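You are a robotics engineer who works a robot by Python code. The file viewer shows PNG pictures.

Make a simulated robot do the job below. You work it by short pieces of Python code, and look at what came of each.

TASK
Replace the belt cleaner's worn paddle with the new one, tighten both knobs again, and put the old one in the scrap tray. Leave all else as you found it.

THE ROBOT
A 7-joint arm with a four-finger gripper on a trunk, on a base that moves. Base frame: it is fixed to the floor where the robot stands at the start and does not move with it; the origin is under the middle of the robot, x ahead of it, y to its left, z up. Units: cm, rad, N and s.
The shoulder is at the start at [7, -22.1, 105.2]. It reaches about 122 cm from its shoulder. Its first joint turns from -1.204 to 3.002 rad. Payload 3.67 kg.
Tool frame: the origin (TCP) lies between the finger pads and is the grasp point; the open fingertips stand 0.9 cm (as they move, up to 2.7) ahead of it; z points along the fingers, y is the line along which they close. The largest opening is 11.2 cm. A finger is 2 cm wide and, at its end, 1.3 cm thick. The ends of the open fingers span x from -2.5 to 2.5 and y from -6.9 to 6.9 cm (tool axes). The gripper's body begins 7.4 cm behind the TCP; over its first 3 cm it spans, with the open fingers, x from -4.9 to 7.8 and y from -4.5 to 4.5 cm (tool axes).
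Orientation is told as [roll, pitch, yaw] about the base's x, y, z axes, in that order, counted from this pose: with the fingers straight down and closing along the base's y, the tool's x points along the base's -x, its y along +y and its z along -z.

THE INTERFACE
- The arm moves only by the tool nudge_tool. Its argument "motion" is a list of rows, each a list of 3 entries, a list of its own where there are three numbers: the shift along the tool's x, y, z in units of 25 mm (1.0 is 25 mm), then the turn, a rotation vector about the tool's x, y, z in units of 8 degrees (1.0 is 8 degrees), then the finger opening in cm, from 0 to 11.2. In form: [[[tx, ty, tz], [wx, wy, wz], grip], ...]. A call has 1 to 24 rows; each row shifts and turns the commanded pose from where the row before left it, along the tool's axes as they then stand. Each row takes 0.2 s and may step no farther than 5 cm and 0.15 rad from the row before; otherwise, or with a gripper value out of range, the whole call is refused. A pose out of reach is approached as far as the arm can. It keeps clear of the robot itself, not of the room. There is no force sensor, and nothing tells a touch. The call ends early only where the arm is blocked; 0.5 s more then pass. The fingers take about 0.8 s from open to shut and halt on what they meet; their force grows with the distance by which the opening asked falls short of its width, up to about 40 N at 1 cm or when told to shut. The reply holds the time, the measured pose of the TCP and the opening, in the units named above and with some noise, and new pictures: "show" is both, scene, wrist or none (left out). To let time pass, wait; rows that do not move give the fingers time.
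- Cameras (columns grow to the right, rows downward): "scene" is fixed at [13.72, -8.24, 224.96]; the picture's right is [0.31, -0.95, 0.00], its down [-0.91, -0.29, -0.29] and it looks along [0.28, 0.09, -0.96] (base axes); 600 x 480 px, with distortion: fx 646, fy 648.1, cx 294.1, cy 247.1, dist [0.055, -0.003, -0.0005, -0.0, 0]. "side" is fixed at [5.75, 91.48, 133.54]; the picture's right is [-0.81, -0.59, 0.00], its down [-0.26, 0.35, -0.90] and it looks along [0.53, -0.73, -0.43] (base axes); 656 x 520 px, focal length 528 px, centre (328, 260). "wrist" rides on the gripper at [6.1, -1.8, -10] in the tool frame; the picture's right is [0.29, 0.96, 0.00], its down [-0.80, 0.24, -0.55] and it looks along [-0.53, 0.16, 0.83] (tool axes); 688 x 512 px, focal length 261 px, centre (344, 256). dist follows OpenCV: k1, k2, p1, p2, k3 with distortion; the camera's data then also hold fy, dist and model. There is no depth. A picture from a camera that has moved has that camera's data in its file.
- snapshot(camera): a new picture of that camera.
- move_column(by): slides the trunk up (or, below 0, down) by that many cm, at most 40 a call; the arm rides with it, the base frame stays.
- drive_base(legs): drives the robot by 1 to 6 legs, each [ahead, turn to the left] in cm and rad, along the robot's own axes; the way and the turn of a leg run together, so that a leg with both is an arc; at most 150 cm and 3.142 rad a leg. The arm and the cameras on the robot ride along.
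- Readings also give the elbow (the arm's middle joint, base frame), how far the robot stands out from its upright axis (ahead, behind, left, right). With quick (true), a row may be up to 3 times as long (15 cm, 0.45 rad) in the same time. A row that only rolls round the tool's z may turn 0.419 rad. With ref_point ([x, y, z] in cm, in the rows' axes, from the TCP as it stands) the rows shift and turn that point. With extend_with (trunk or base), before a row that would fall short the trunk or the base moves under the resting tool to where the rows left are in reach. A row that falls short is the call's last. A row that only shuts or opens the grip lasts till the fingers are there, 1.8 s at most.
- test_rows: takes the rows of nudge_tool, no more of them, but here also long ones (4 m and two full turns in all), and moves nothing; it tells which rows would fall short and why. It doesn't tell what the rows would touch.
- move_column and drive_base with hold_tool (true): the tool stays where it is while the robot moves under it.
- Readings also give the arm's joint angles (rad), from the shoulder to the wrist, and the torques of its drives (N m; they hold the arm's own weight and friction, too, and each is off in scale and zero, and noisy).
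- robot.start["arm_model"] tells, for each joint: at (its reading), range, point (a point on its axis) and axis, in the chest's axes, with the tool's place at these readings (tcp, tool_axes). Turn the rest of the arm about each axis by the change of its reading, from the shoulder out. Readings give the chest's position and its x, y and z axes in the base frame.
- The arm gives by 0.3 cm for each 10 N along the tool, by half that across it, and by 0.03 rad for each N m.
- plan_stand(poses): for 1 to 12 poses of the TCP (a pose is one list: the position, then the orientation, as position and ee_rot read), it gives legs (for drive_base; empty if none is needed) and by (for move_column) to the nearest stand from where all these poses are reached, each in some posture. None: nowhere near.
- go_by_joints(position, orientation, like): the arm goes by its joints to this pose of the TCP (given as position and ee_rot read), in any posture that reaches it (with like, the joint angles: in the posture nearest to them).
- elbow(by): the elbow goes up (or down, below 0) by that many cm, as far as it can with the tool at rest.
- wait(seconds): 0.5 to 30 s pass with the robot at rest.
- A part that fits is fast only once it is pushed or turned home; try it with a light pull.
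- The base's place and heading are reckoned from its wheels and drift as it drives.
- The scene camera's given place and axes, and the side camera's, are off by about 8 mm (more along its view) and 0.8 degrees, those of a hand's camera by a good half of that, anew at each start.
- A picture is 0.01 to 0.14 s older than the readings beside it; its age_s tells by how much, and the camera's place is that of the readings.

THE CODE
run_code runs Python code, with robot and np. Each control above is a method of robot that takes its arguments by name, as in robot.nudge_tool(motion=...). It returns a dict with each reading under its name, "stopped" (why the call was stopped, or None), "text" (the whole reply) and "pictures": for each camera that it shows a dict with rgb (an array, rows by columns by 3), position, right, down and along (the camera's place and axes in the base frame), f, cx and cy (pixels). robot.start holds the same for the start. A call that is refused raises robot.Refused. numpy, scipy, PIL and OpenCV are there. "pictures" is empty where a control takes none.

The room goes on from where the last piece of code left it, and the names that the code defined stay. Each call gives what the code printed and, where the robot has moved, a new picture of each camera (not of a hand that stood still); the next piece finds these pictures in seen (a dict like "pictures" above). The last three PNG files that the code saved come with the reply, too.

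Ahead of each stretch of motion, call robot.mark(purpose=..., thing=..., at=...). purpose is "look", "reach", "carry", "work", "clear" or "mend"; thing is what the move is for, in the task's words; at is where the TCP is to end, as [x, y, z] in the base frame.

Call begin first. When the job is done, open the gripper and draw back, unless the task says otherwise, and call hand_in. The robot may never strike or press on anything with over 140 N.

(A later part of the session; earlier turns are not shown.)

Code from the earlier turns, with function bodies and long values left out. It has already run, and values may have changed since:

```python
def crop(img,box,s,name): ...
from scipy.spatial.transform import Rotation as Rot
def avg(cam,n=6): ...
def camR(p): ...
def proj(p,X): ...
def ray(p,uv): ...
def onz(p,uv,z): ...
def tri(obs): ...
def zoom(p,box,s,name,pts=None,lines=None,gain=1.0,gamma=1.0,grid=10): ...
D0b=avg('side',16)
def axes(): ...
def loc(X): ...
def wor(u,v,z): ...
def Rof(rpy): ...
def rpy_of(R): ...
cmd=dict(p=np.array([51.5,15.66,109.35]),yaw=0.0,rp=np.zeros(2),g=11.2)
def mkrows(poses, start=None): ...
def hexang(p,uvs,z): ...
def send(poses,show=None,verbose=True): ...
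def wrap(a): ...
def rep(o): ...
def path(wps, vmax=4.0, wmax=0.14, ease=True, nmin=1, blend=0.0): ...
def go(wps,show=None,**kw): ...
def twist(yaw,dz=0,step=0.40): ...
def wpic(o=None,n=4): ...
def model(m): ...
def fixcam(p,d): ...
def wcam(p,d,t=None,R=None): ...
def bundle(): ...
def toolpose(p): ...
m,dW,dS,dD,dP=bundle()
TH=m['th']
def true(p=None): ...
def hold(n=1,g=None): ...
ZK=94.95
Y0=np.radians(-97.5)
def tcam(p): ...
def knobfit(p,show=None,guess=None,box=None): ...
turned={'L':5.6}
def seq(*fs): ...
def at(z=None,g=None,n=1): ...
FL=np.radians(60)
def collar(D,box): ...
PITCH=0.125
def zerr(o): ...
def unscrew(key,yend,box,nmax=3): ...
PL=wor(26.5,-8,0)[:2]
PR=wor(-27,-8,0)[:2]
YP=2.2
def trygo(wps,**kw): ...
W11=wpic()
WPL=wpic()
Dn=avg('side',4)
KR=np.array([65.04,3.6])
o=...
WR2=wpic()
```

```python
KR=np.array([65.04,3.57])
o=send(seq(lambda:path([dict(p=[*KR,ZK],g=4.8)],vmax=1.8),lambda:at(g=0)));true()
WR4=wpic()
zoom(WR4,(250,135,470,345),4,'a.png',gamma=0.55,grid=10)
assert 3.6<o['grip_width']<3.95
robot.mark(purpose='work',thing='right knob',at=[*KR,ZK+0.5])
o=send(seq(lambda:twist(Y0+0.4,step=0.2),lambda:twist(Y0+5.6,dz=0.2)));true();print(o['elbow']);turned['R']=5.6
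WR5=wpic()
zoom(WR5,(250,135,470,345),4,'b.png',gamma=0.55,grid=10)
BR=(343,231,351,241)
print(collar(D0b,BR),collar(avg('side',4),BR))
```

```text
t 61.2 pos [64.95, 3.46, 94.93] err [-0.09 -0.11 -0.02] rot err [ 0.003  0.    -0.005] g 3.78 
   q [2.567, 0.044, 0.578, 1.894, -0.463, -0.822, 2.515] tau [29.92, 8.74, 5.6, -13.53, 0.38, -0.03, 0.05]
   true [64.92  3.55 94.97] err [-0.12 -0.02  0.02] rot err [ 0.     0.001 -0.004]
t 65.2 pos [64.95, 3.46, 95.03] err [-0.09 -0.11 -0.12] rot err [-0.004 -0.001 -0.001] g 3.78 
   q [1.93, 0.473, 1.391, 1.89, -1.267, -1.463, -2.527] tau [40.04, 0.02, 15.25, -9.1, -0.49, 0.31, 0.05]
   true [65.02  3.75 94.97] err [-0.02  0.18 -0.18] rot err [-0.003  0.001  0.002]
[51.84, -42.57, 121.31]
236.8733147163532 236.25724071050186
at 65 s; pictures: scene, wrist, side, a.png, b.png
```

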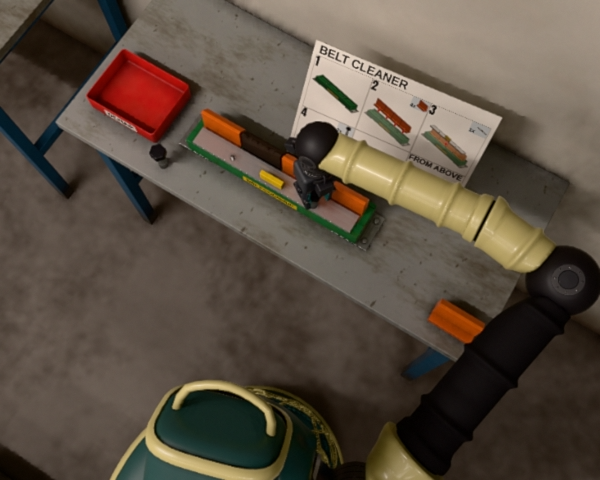

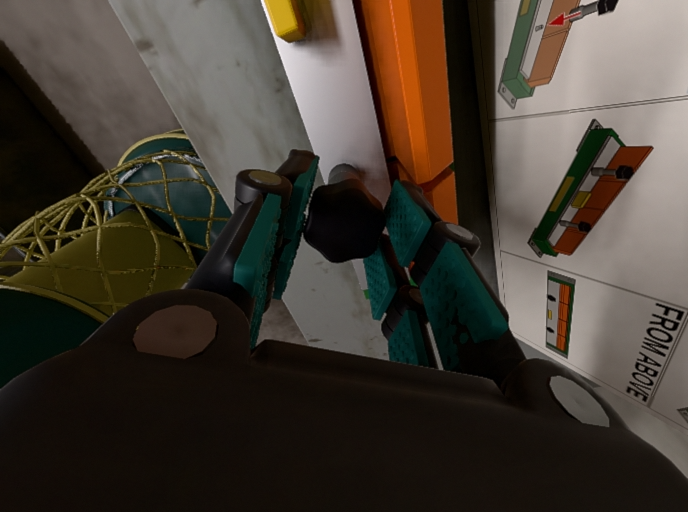

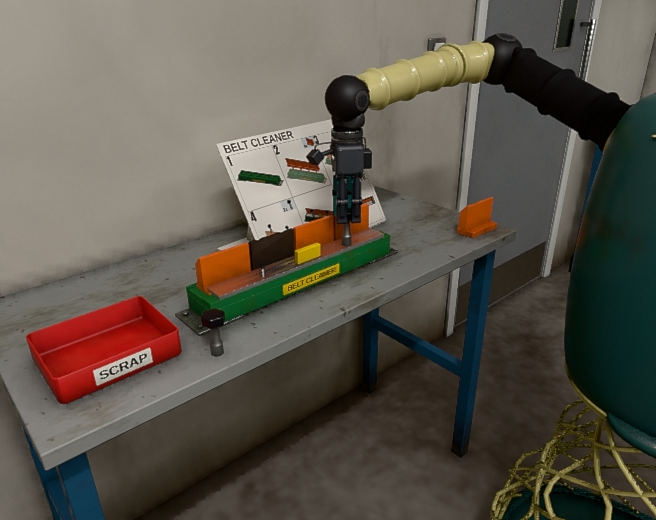

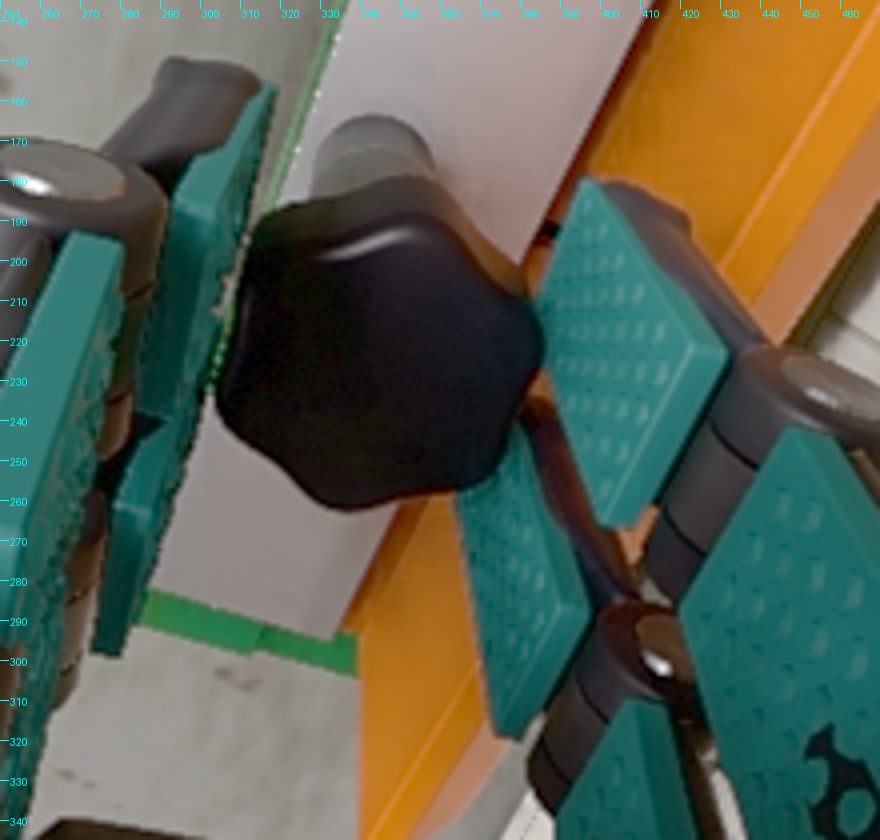

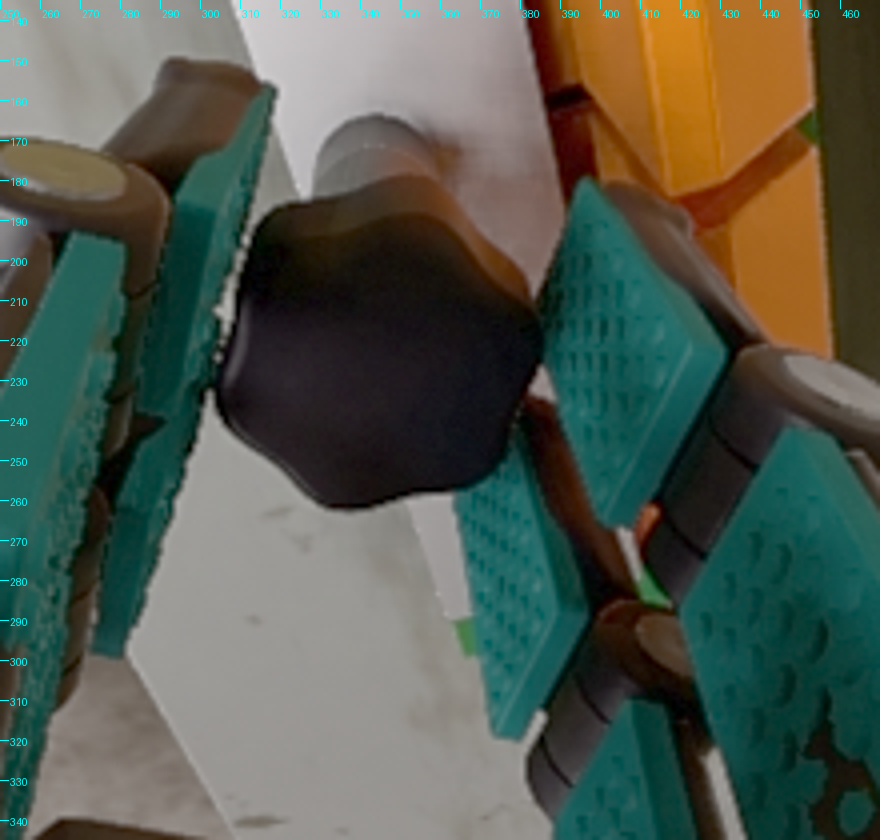

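```python
def unscrew(key,yend,box,dzs):
    for dz in dzs:
        zg=ZK-0.08+turned[key]/2/np.pi*PITCH
        o=send(seq(lambda:at(z=zg),lambda:at(g=5.0),lambda:twist(cmd['yaw']-5*FL),lambda:at(g=0)),verbose=False);g0=o['grip_width']
        if o['stopped'] or not 3.6<g0<4.0: print('grip',g0);break
        ya=cmd['yaw']
        o=send(twist(yend,dz=dz));ze=zerr(o);turned[key]+=cmd['yaw']-ya
        print('turns',turned[key]/2/np.pi,'grip',g0,'zerr',ze,'collar',collar(avg('side',4),box))
        if o['stopped'] or (dz>0.4 and ze>-0.2) or not 3.6<o['grip_width']<4.0: break
unscrew('R',Y0+5.6,(343,228,351,240),[0.2,0.2,0.55,0.55])
WR9=wpic();Dn=avg('side',4)
zoom(WR9,(250,135,470,345),4,'a.png',gamma=0.55,grid=10)
zoom(Dn,(300,180,400,270),8,'c.png',gamma=0.7)
```

```text
t 73.5 pos [65.04, 3.7, 95.2] err [0.   0.13 0.02] rot err [0.    0.002 0.001] g 3.86 
   q [1.929, 0.473, 1.389, 1.89, -1.272, -1.459, -2.527] tau [38.29, 2.12, 13.05, -9.42, -0.76, 0.05, 0.05]
   true [64.94  3.77 95.01] err [-0.1   0.2  -0.17] rot err [-0.002  0.003  0.   ]
turns 1.7246010146479471 grip 3.86 zerr -0.07799104092404718 collar 235.9044386829089
t 81.9 pos [64.89, 3.53, 95.21] err [-0.15 -0.04 -0.08] rot err [-0.004  0.001  0.002] g 3.86 
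   q [1.922, 0.476, 1.401, 1.89, -1.274, -1.47, -2.527] tau [39.01, 1.63, 14.19, -8.49, -0.49, -0.46, 0.1]
   true [65.05  3.65 95.08] err [ 0.01  0.08 -0.2 ] rot err [-0.004  0.003  0.003]
turns 2.55793434798128 grip 3.86 zerr -0.1392002190973045 collar 235.2943432896988
t 90.1 pos [64.88, 3.61, 95.35] err [-0.16  0.04 -0.39] rot err [-0.002 -0.004 -0.001] g 3.81 
   q [1.911, 0.476, 1.417, 1.888, -1.278, -1.487, -2.52] tau [40.34, 1.28, 14.95, -9.85, -0.89, 0.76, 0.17]
   true [64.84  3.62 95.25] err [-0.2   0.05 -0.49] rot err [-0.003 -0.003 -0.001]
turns 3.3912676813146136 grip 3.81 zerr -0.4380459644987127 collar 235.03930605514688
t 98.4 pos [64.93, 3.6, 95.68] err [-0.11  0.03 -0.16] rot err [-0.002 -0.002 -0.003] g 3.81 
   q [1.908, 0.476, 1.422, 1.887, -1.283, -1.491, -2.519] tau [37.59, -0.77, 13.13, -6.15, 0.03, 0.11, 0.01]
   true [64.99  3.73 95.59] err [-0.05  0.16 -0.25] rot err [-0.003 -0.001 -0.004]
turns 4.224601014647947 grip 3.81 zerr -0.20936492284603503 collar 233.28533038716904
at 98 s; pictures: scene, wrist, side, a.png, c.png
```

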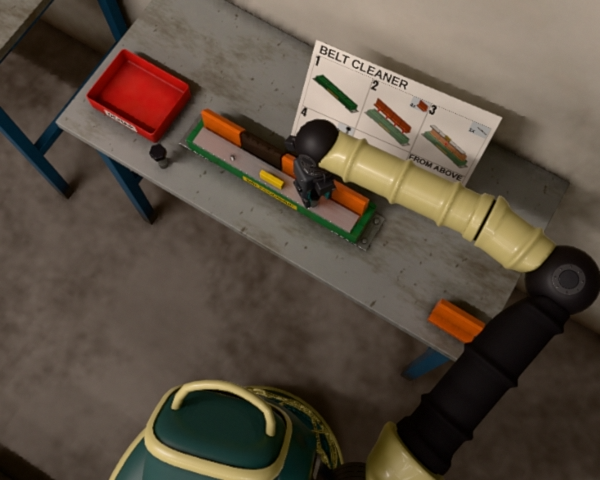

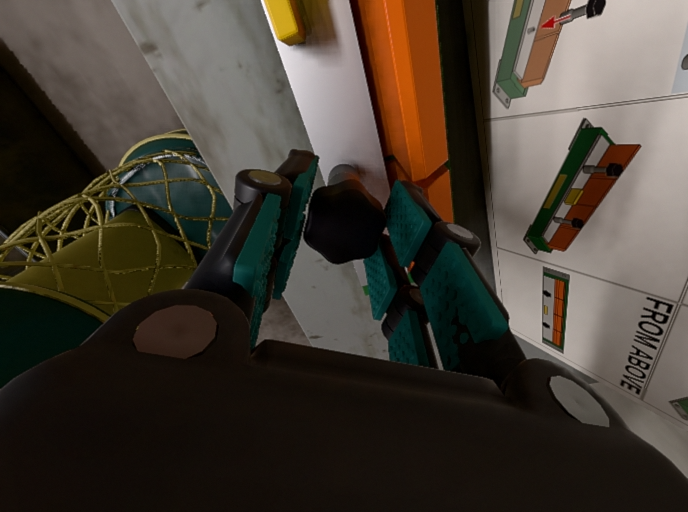

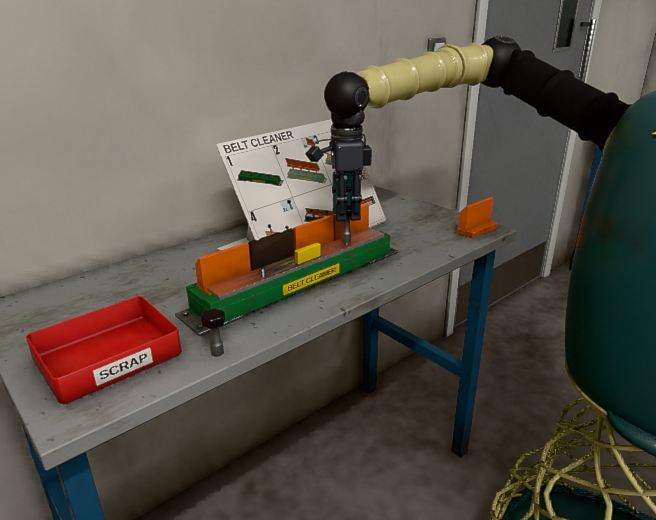

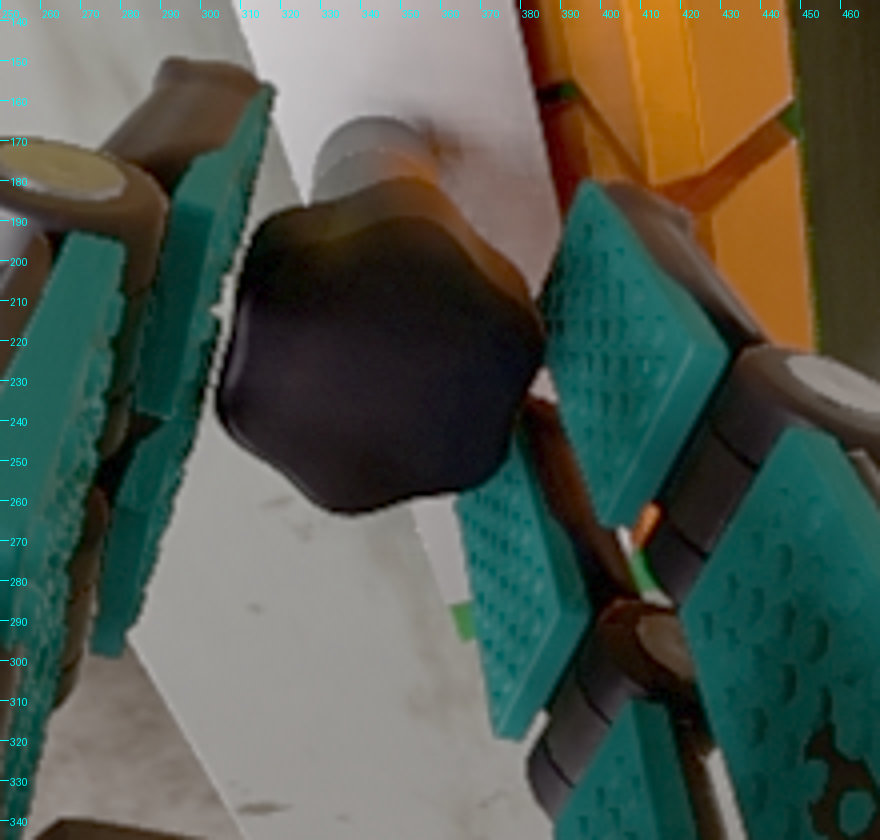

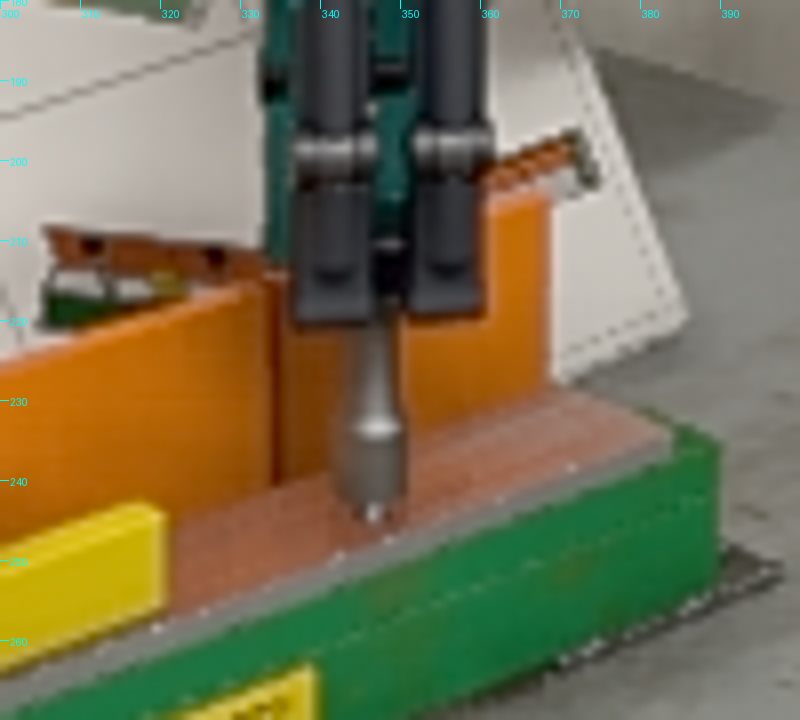

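```python
robot.mark(purpose='carry',thing='right knob',at=[*PR,88.4])
o=go([dict(p=[*KR,96.7])],vmax=0.5);ze=zerr(o);print(ze,collar(avg('side',4),(343,224,351,236)))
assert ze>-0.4
o=go([dict(p=[*KR,98.4],v=1.3),dict(p=wor(-21.5,-6.5,97.3),yaw=2.9),dict(p=[*PR,92],yaw=YP),dict(p=[*PR,89.2],v=1.8)],vmax=3.5,wmax=0.14,blend=0.4);print(zerr(o),o['elbow'])
o=go([dict(p=[*PR,88.25])],vmax=0.5);print(zerr(o))
W11=wpic();Dn=avg('side',4)
zoom(W11,(250,135,470,345),4,'a.png',gamma=0.55,grid=10)
zoom(Dn,(370,190,460,285),9,'c.png',gamma=0.7)
```

```text
t 99.3 pos [64.87, 3.62, 96.63] err [-0.17  0.05 -0.07] rot err [-0.002  0.    -0.004] g 3.81 
   q [1.922, 0.476, 1.428, 1.885, -1.267, -1.497, -2.52] tau [36.31, 0.16, 13.3, -7.29, 0.04, 0.11, 0.07]
   true [64.92  3.58 96.69] err [-0.12  0.01 -0.01] rot err [-0.003 -0.    -0.005]
-0.041752373462188075 228.87463252314265
t 103.0 pos [53.51, -9.97, 89.12] err [-0.14  0.18 -0.08] rot err [ 0.     0.002 -0.001] g 3.81 
   q [2.049, 0.763, 1.182, 2.283, -1.339, -1.319, -0.778] tau [29.69, -7.33, 11.8, -4.65, -0.04, 0.27, 0.11]
   true [53.52 -9.95 89.08] err [-0.12  0.19 -0.12] rot err [-0.001  0.004  0.001]
-0.09786490501913647 [42.88, -55.83, 122.2]
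t 103.8 pos [53.45, -10.27, 88.57] err [-0.2  -0.12  0.32] rot err [ 0.001 -0.002  0.001] g 3.81 
   q [2.044, 0.764, 1.171, 2.285, -1.349, -1.311, -0.78] tau [25.75, -7.96, 8.13, -3.19, -0.27, 0.46, 0.08]
   true [ 53.55 -10.02  88.54] err [-0.1   0.13  0.29] rot err [ 0.    -0.     0.001]
0.30560272391821286
at 104 s; pictures: scene, wrist, side, a.png, c.png
```

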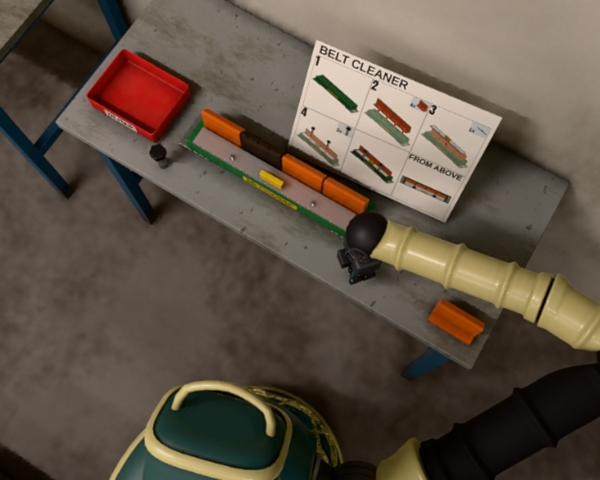

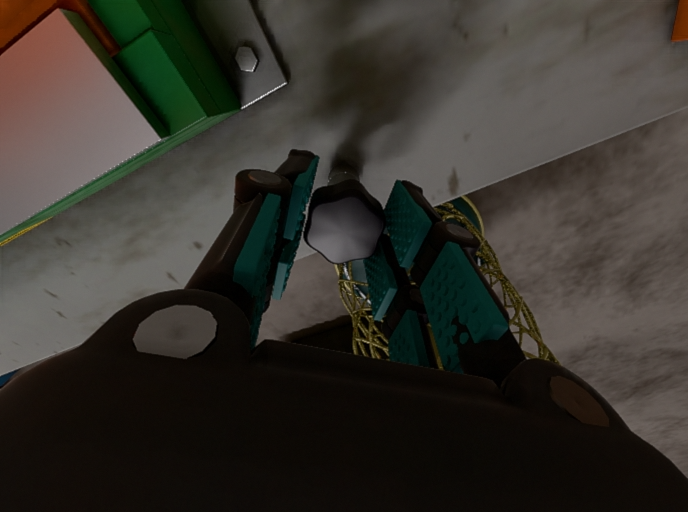

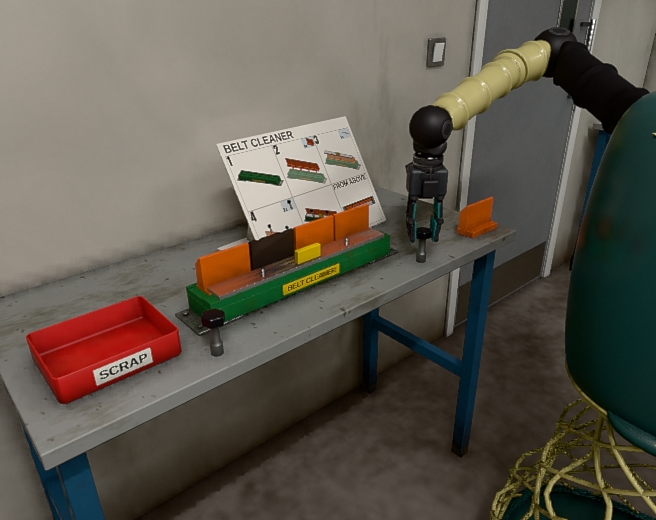

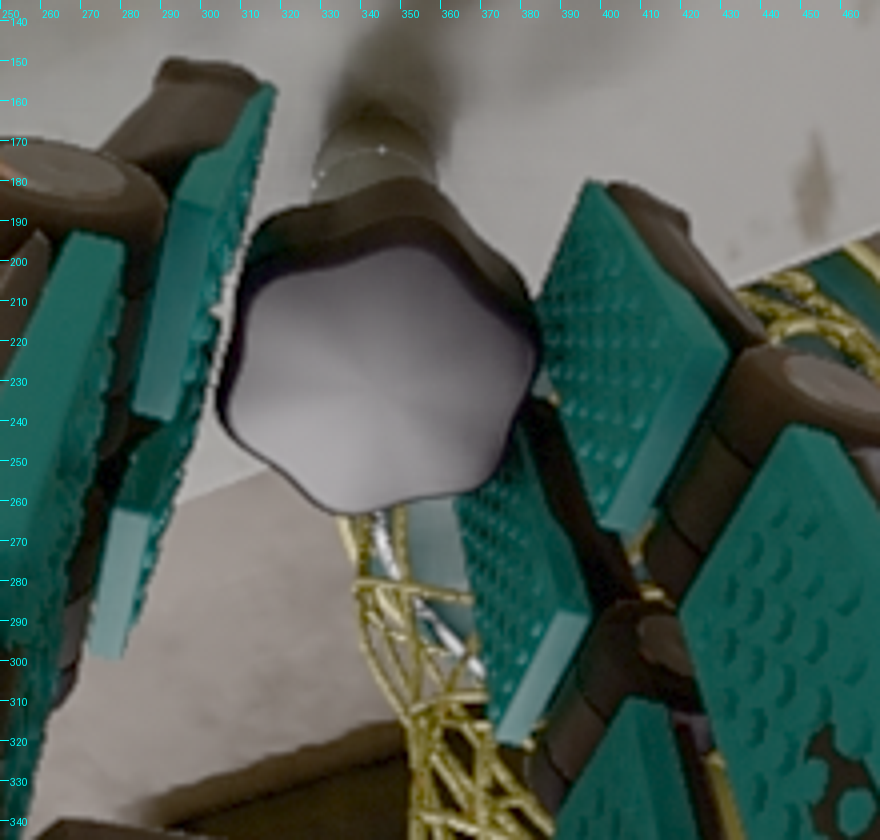

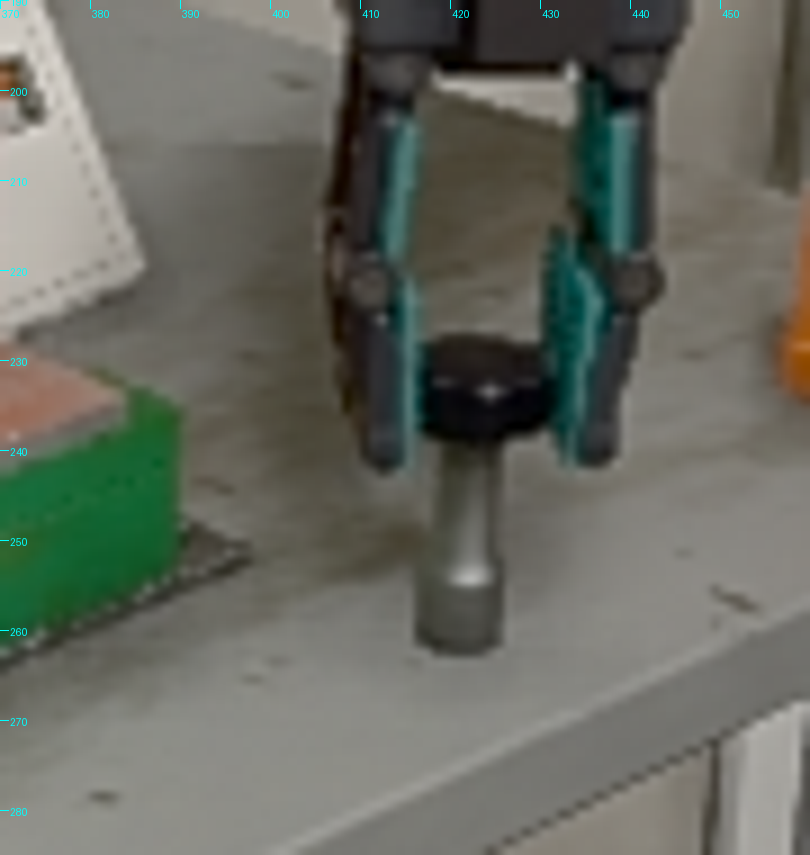

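```python
robot.mark(purpose='clear',thing='right knob',at=[*PR,92.5])
o=send(seq(lambda:at(z=88.45,g=3.9),lambda:at(g=4.4),lambda:at(g=5.2),lambda:path([dict(p=[*PR,92.5],g=5.6)],vmax=1.8)))
WPR=wpic()
YB=TH+np.pi/2
robot.mark(purpose='reach',thing='clamp bar',at=list(wor(0,-0.2,89.6)))
o=go([dict(p=wor(-20,-6,96),yaw=2.0),dict(p=wor(-3,-0.6,96.5),yaw=1.42),dict(p=wor(0,-0.2,94),yaw=YB,g=2.6)],vmax=3.5,blend=0.6);true()
WB1=wpic();SB1=avg('scene',6);DB1=avg('side',6)
zoom(WPR,(250,100,470,310),4,'a.png',gamma=0.55,grid=10)
zoom(WB1,(200,0,500,350),3,'b.png',gamma=0.7,grid=10)
```

```text
t 106.0 pos [53.61, -9.97, 92.57] err [-0.04  0.18  0.07] rot err [-0.001 -0.003  0.001] g 5.54 
   q [2.094, 0.77, 1.208, 2.271, -1.272, -1.349, -0.805] tau [29.62, -8.35, 10.94, -6.85, -0.06, 0.05, 0.09]
t 108.5 pos [67.16, 14.68, 94.11] err [-0.2   0.3   0.11] rot err [0.004 0.004 0.002] g 2.59 
   q [2.068, 0.208, 1.196, 1.702, -1.1, -1.281, -0.014] tau [38.26, 5.21, 11.56, -9.52, -0.2, 0.15, 0.14]
   true [67.15 14.74 94.03] err [-0.21  0.35  0.03] rot err [0.003 0.005 0.001]
at 108 s; pictures: scene, wrist, side, a.png, b.png
```

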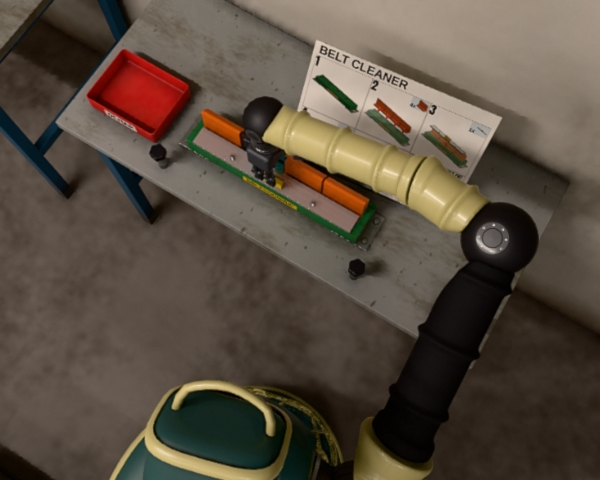

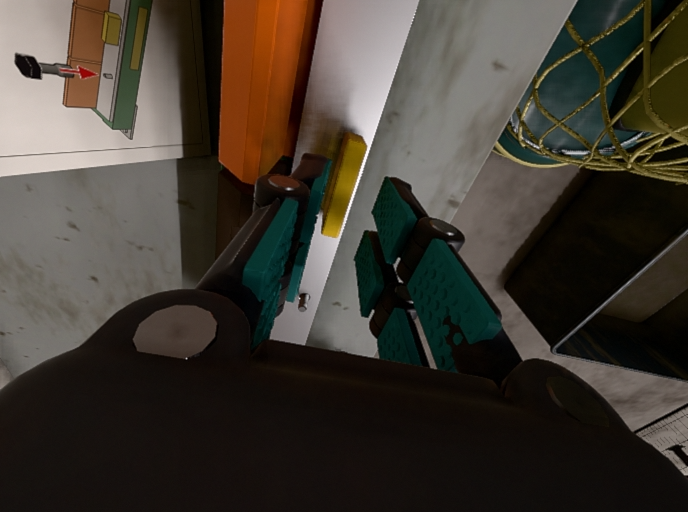

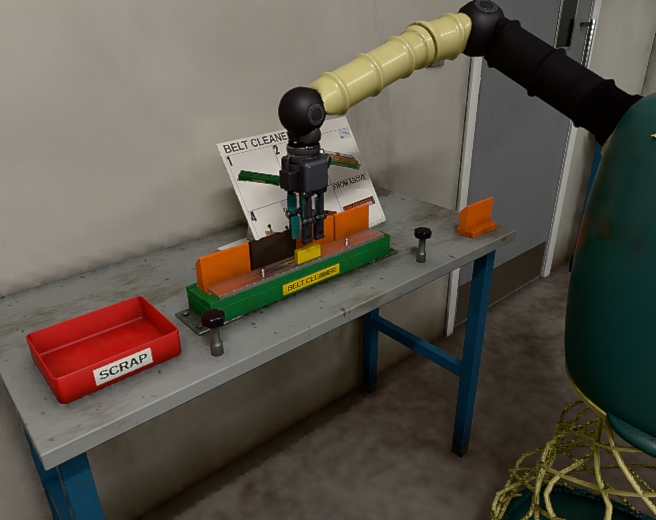

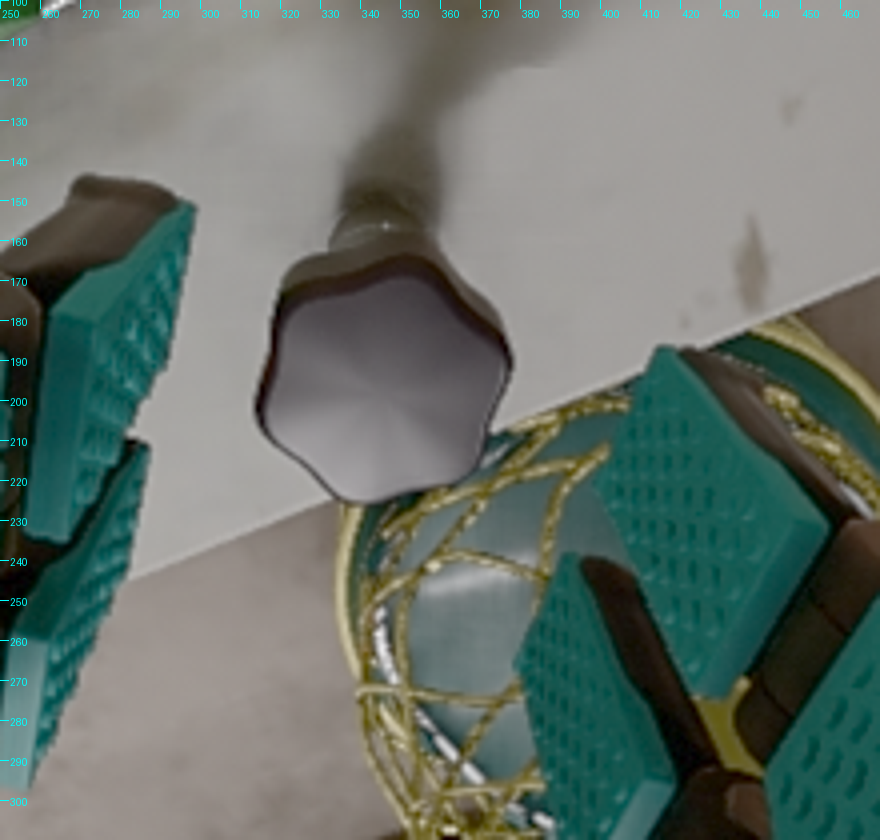

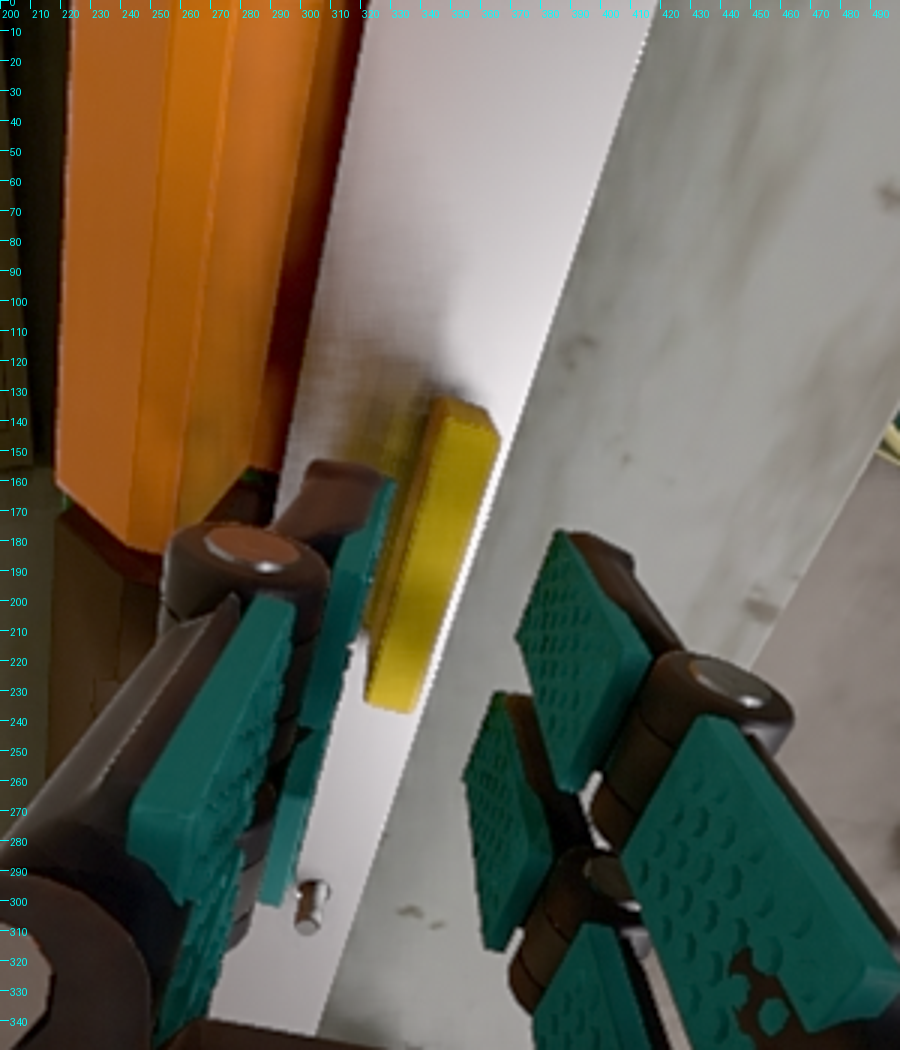

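```python
def toolpose2(p):
    t,R=toolpose(p);r=p['read'];t2=np.array(r['position']);R2=Rof(r['ee_rot'])
    return (t+t2)/2,Rot.from_matrix([R,R2]).mean().as_matrix()
def wc(p): return wcam(p,dW,*toolpose2(p))
c=wc(WB1);t,R=toolpose2(WB1);print('tcp',loc(t))
for uv in [(348,139),(367,144.5),(337.5,237.8),(322,234.3)]: print(loc(onz(c,uv,m['zh'])))
print('bar edges',[loc(onz(c,uv,m['zbar'])) for uv in [(418,3),(306,343),(322,3),(296,150)]])
L=[proj(c,[wor(11+0.4*np.cos(a),0.4*np.sin(a),z) for a in np.linspace(0,6.3,20)]) for z in (m['zbar'],m['zbar']+1.6)]
zoom(WB1,(280,275,330,325),18,'a.png',lines=L,gamma=0.9,grid=5)
Sc=fixcam(SB1,dS)
zoom(SB1,(215,140,335,220),8,'b.png',gamma=0.8,grid=10,pts=proj(Sc,[wor(11,0,m['zbar']),wor(-11,0,m['zbar'])]))
zoom(DB1,(245,225,365,295),8,'c.png',gamma=0.8,grid=10,pts=proj(fixcam(DB1,dD),[wor(s,0,m['zbar']+z) for s in(11,-11) for z in (0,1.6)]))
```

```text
tcp [ 0.269 -0.476 94.068]
[-2.922  0.205 89.022]
[-2.949 -0.84  89.022]
[ 2.933 -0.876 89.022]
[ 2.964  0.15  89.022]
bar edges [array([-9.389, -1.462, 86.375]), array([17.087, -1.502, 86.375]), array([-8.043,  3.039, 86.375]), array([-0.99 ,  2.978, 86.375])]
at 108 s; pictures: a.png, b.png, c.png
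```

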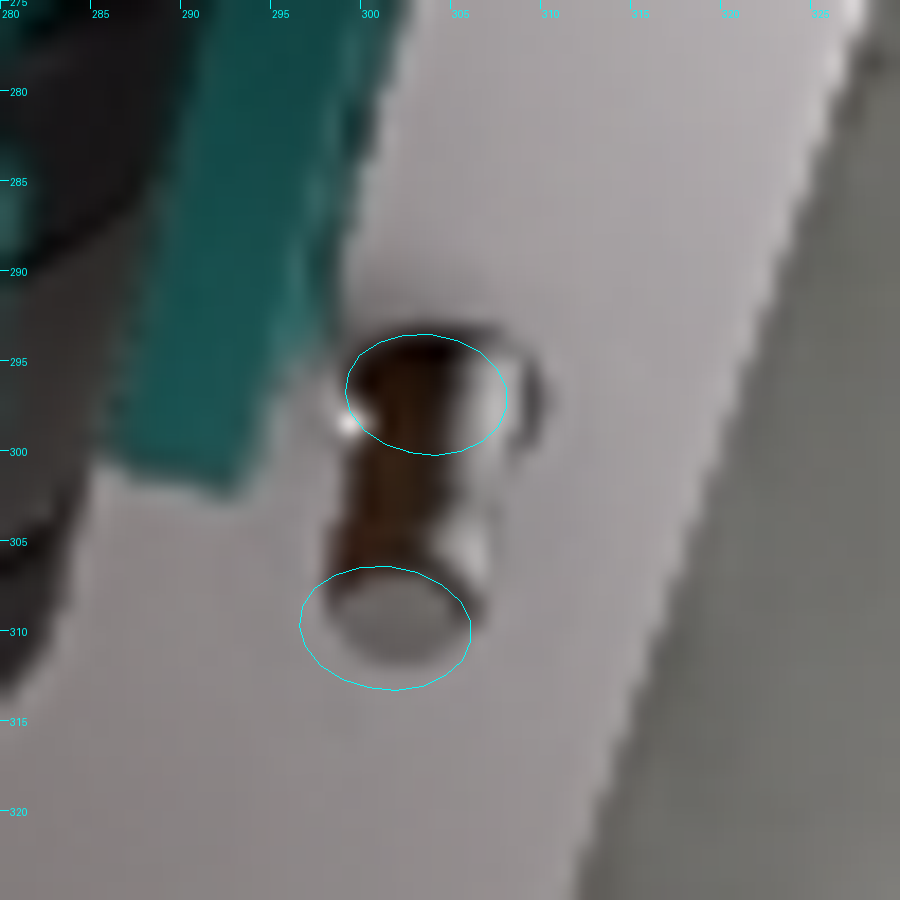

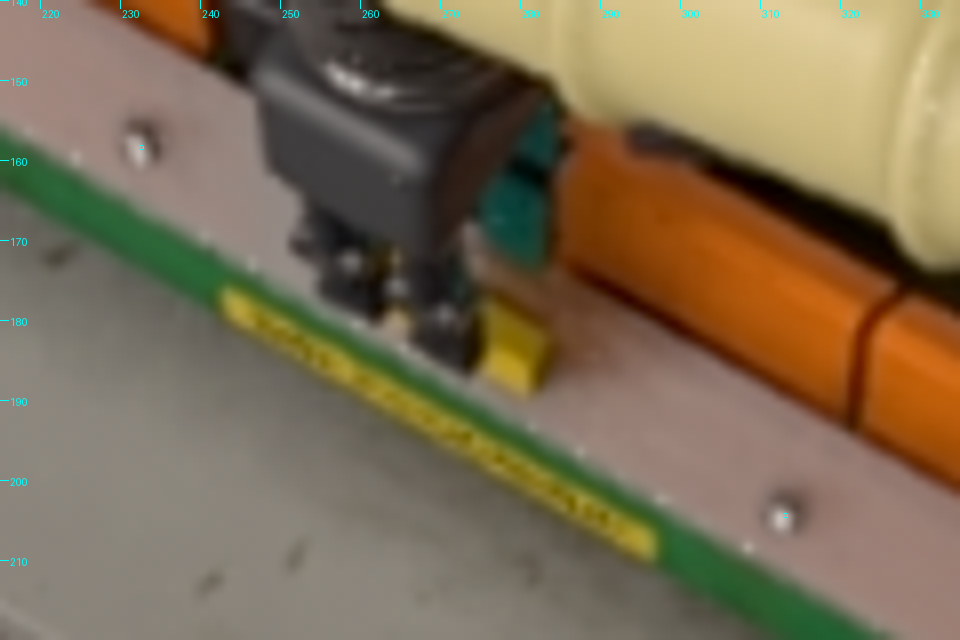

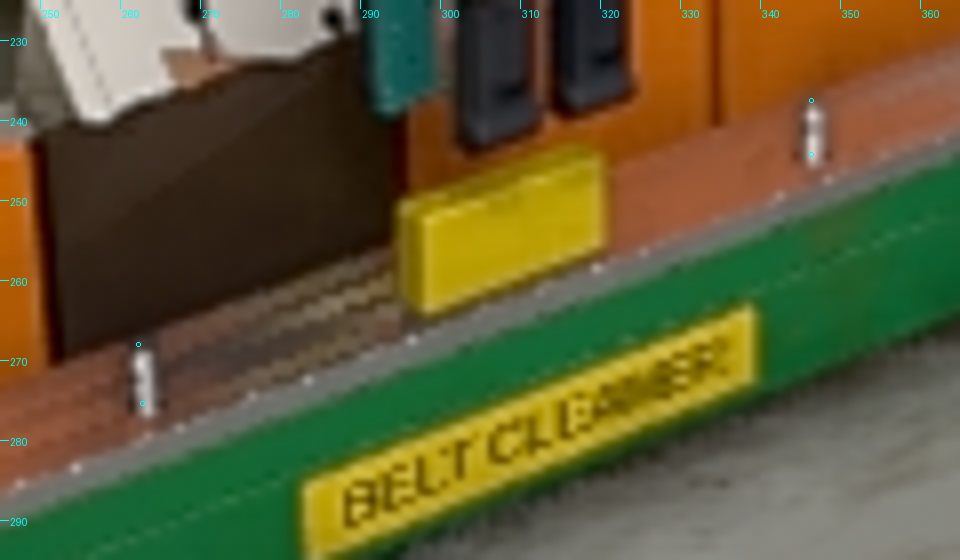

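```python
GB=wor(-0.2,-0.1,89.7)
o=go([dict(p=GB+[0,0,2]),dict(p=GB,g=2.2)],vmax=1.5);print(loc(o['position']));t,e=true();print(loc(t))
WB2=wpic()
o=send(at(g=0));print(loc(o['position']));t,e=true();print(loc(t))
WB3=wpic()
zoom(WB2,(200,0,500,350),3,'a.png',gamma=0.7,grid=10)
zoom(WB3,(200,0,500,350),3,'b.png',gamma=0.7,grid=10)
```

```text
t 109.8 pos [67.31, 14.34, 89.85] err [-0.11  0.17  0.15] rot err [-0.003 -0.002  0.003] g 2.22 
   q [2.026, 0.208, 1.166, 1.724, -1.155, -1.23, 0.009] tau [39.96, 5.12, 12.08, -8.51, 0.0, 0.21, 0.13]
[-0.055 -0.242 89.85 ]
   true [67.52 14.39 89.88] err [0.11 0.23 0.18] rot err [-0.004 -0.001  0.001]
[ 0.045 -0.046 89.881]
t 110.3 pos [67.31, 14.39, 89.83] err [-0.11  0.22  0.13] rot err [-0.005 -0.002  0.001] g 1.2 
   q [2.026, 0.208, 1.166, 1.724, -1.157, -1.23, 0.01] tau [38.3, 5.64, 12.02, -9.22, -0.25, 0.53, 0.04]
[-0.006 -0.254 89.83 ]
   true [67.38 14.47 89.77] err [-0.03  0.3   0.07] rot err [-0.005  0.    -0.   ]
[ 0.084 -0.198 89.77 ]
at 110 s; pictures: scene, wrist, side, a.png, b.png
```

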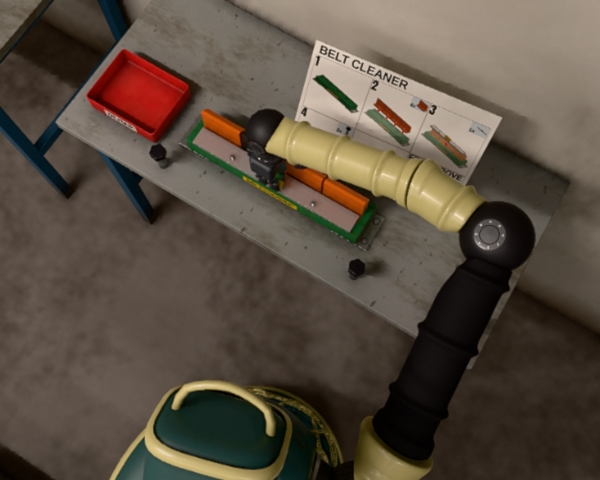

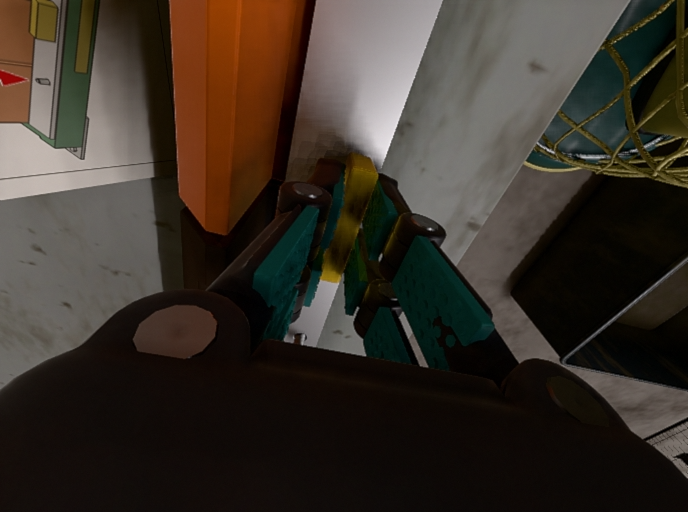

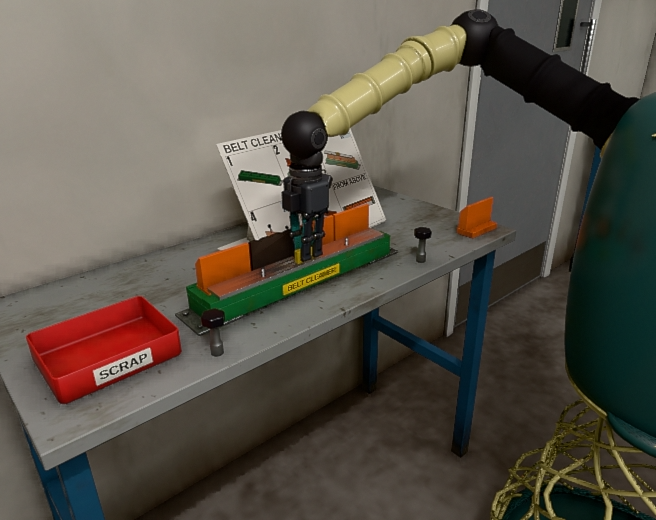

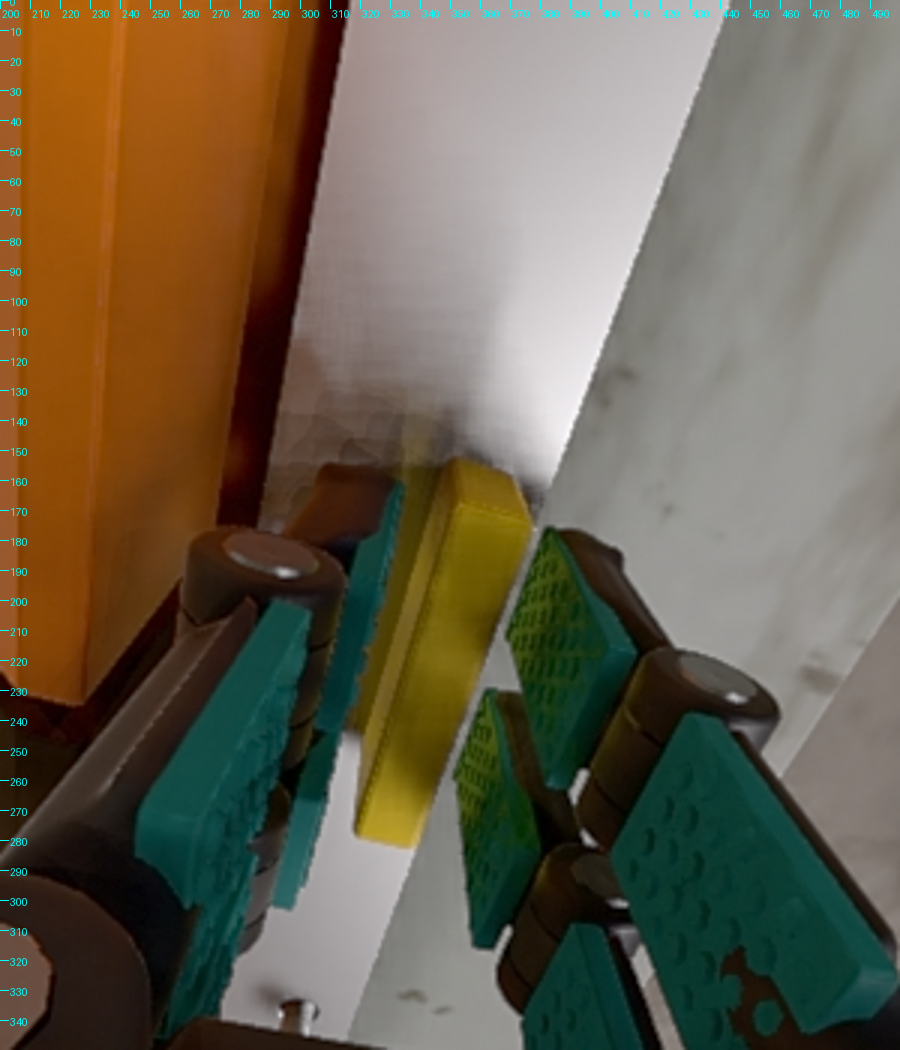

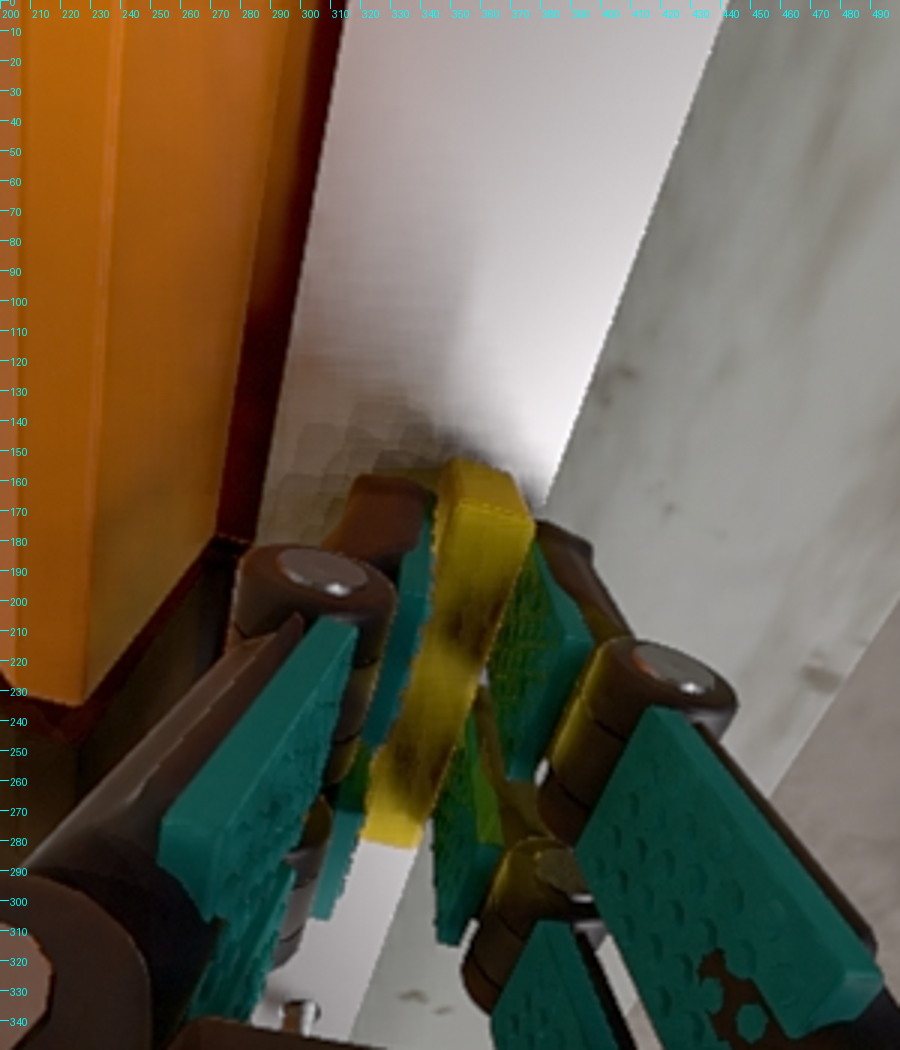

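```python
PB=wor(-0.2,-7.6,0)
robot.mark(purpose='carry',thing='clamp bar',at=[PB[0],PB[1],84.1])
o=go([dict(p=GB+[0,0,1.2])],vmax=0.5);ze=zerr(o);print(ze)
WB4=wpic();DB4=avg('side',4)
assert ze>-0.45
o=go([dict(p=GB+[0,0,3.2])],vmax=0.7);print(zerr(o))
WB5=wpic();DB5=avg('side',6);SB5=avg('scene',6)
zoom(WB5,(200,0,500,350),3,'a.png',gamma=0.7,grid=10)
zoom(DB5,(190,195,400,315),5,'b.png',gamma=0.8,grid=10)
zoom(DB4,(190,195,400,315),5,'c.png',gamma=0.8,grid=10)
```

```text
t 111.5 pos [67.31, 14.21, 90.83] err [-0.11  0.04 -0.07] rot err [ 0.003 -0.002 -0.002] g 1.2 
   q [2.037, 0.213, 1.171, 1.719, -1.138, -1.241, 0.0] tau [40.87, 5.68, 12.62, -11.59, -0.27, 0.12, 0.02]
   true [67.57 14.31 90.83] err [ 0.15  0.15 -0.07] rot err [ 0.002 -0.001 -0.002]
-0.06978345241904549
t 112.8 pos [67.41, 14.15, 92.72] err [-0.01 -0.02 -0.18] rot err [ 0.003 -0.003 -0.001] g 1.2 
   q [2.047, 0.218, 1.19, 1.712, -1.126, -1.267, -0.007] tau [40.2, 6.54, 13.34, -10.08, -0.08, 0.31, 0.11]
   true [67.66 14.22 92.58] err [ 0.25  0.06 -0.32] rot err [ 0.    -0.001 -0.002]
-0.2509683061869623
at 113 s; pictures: scene, wrist, side, a.png, b.png, c.png
```

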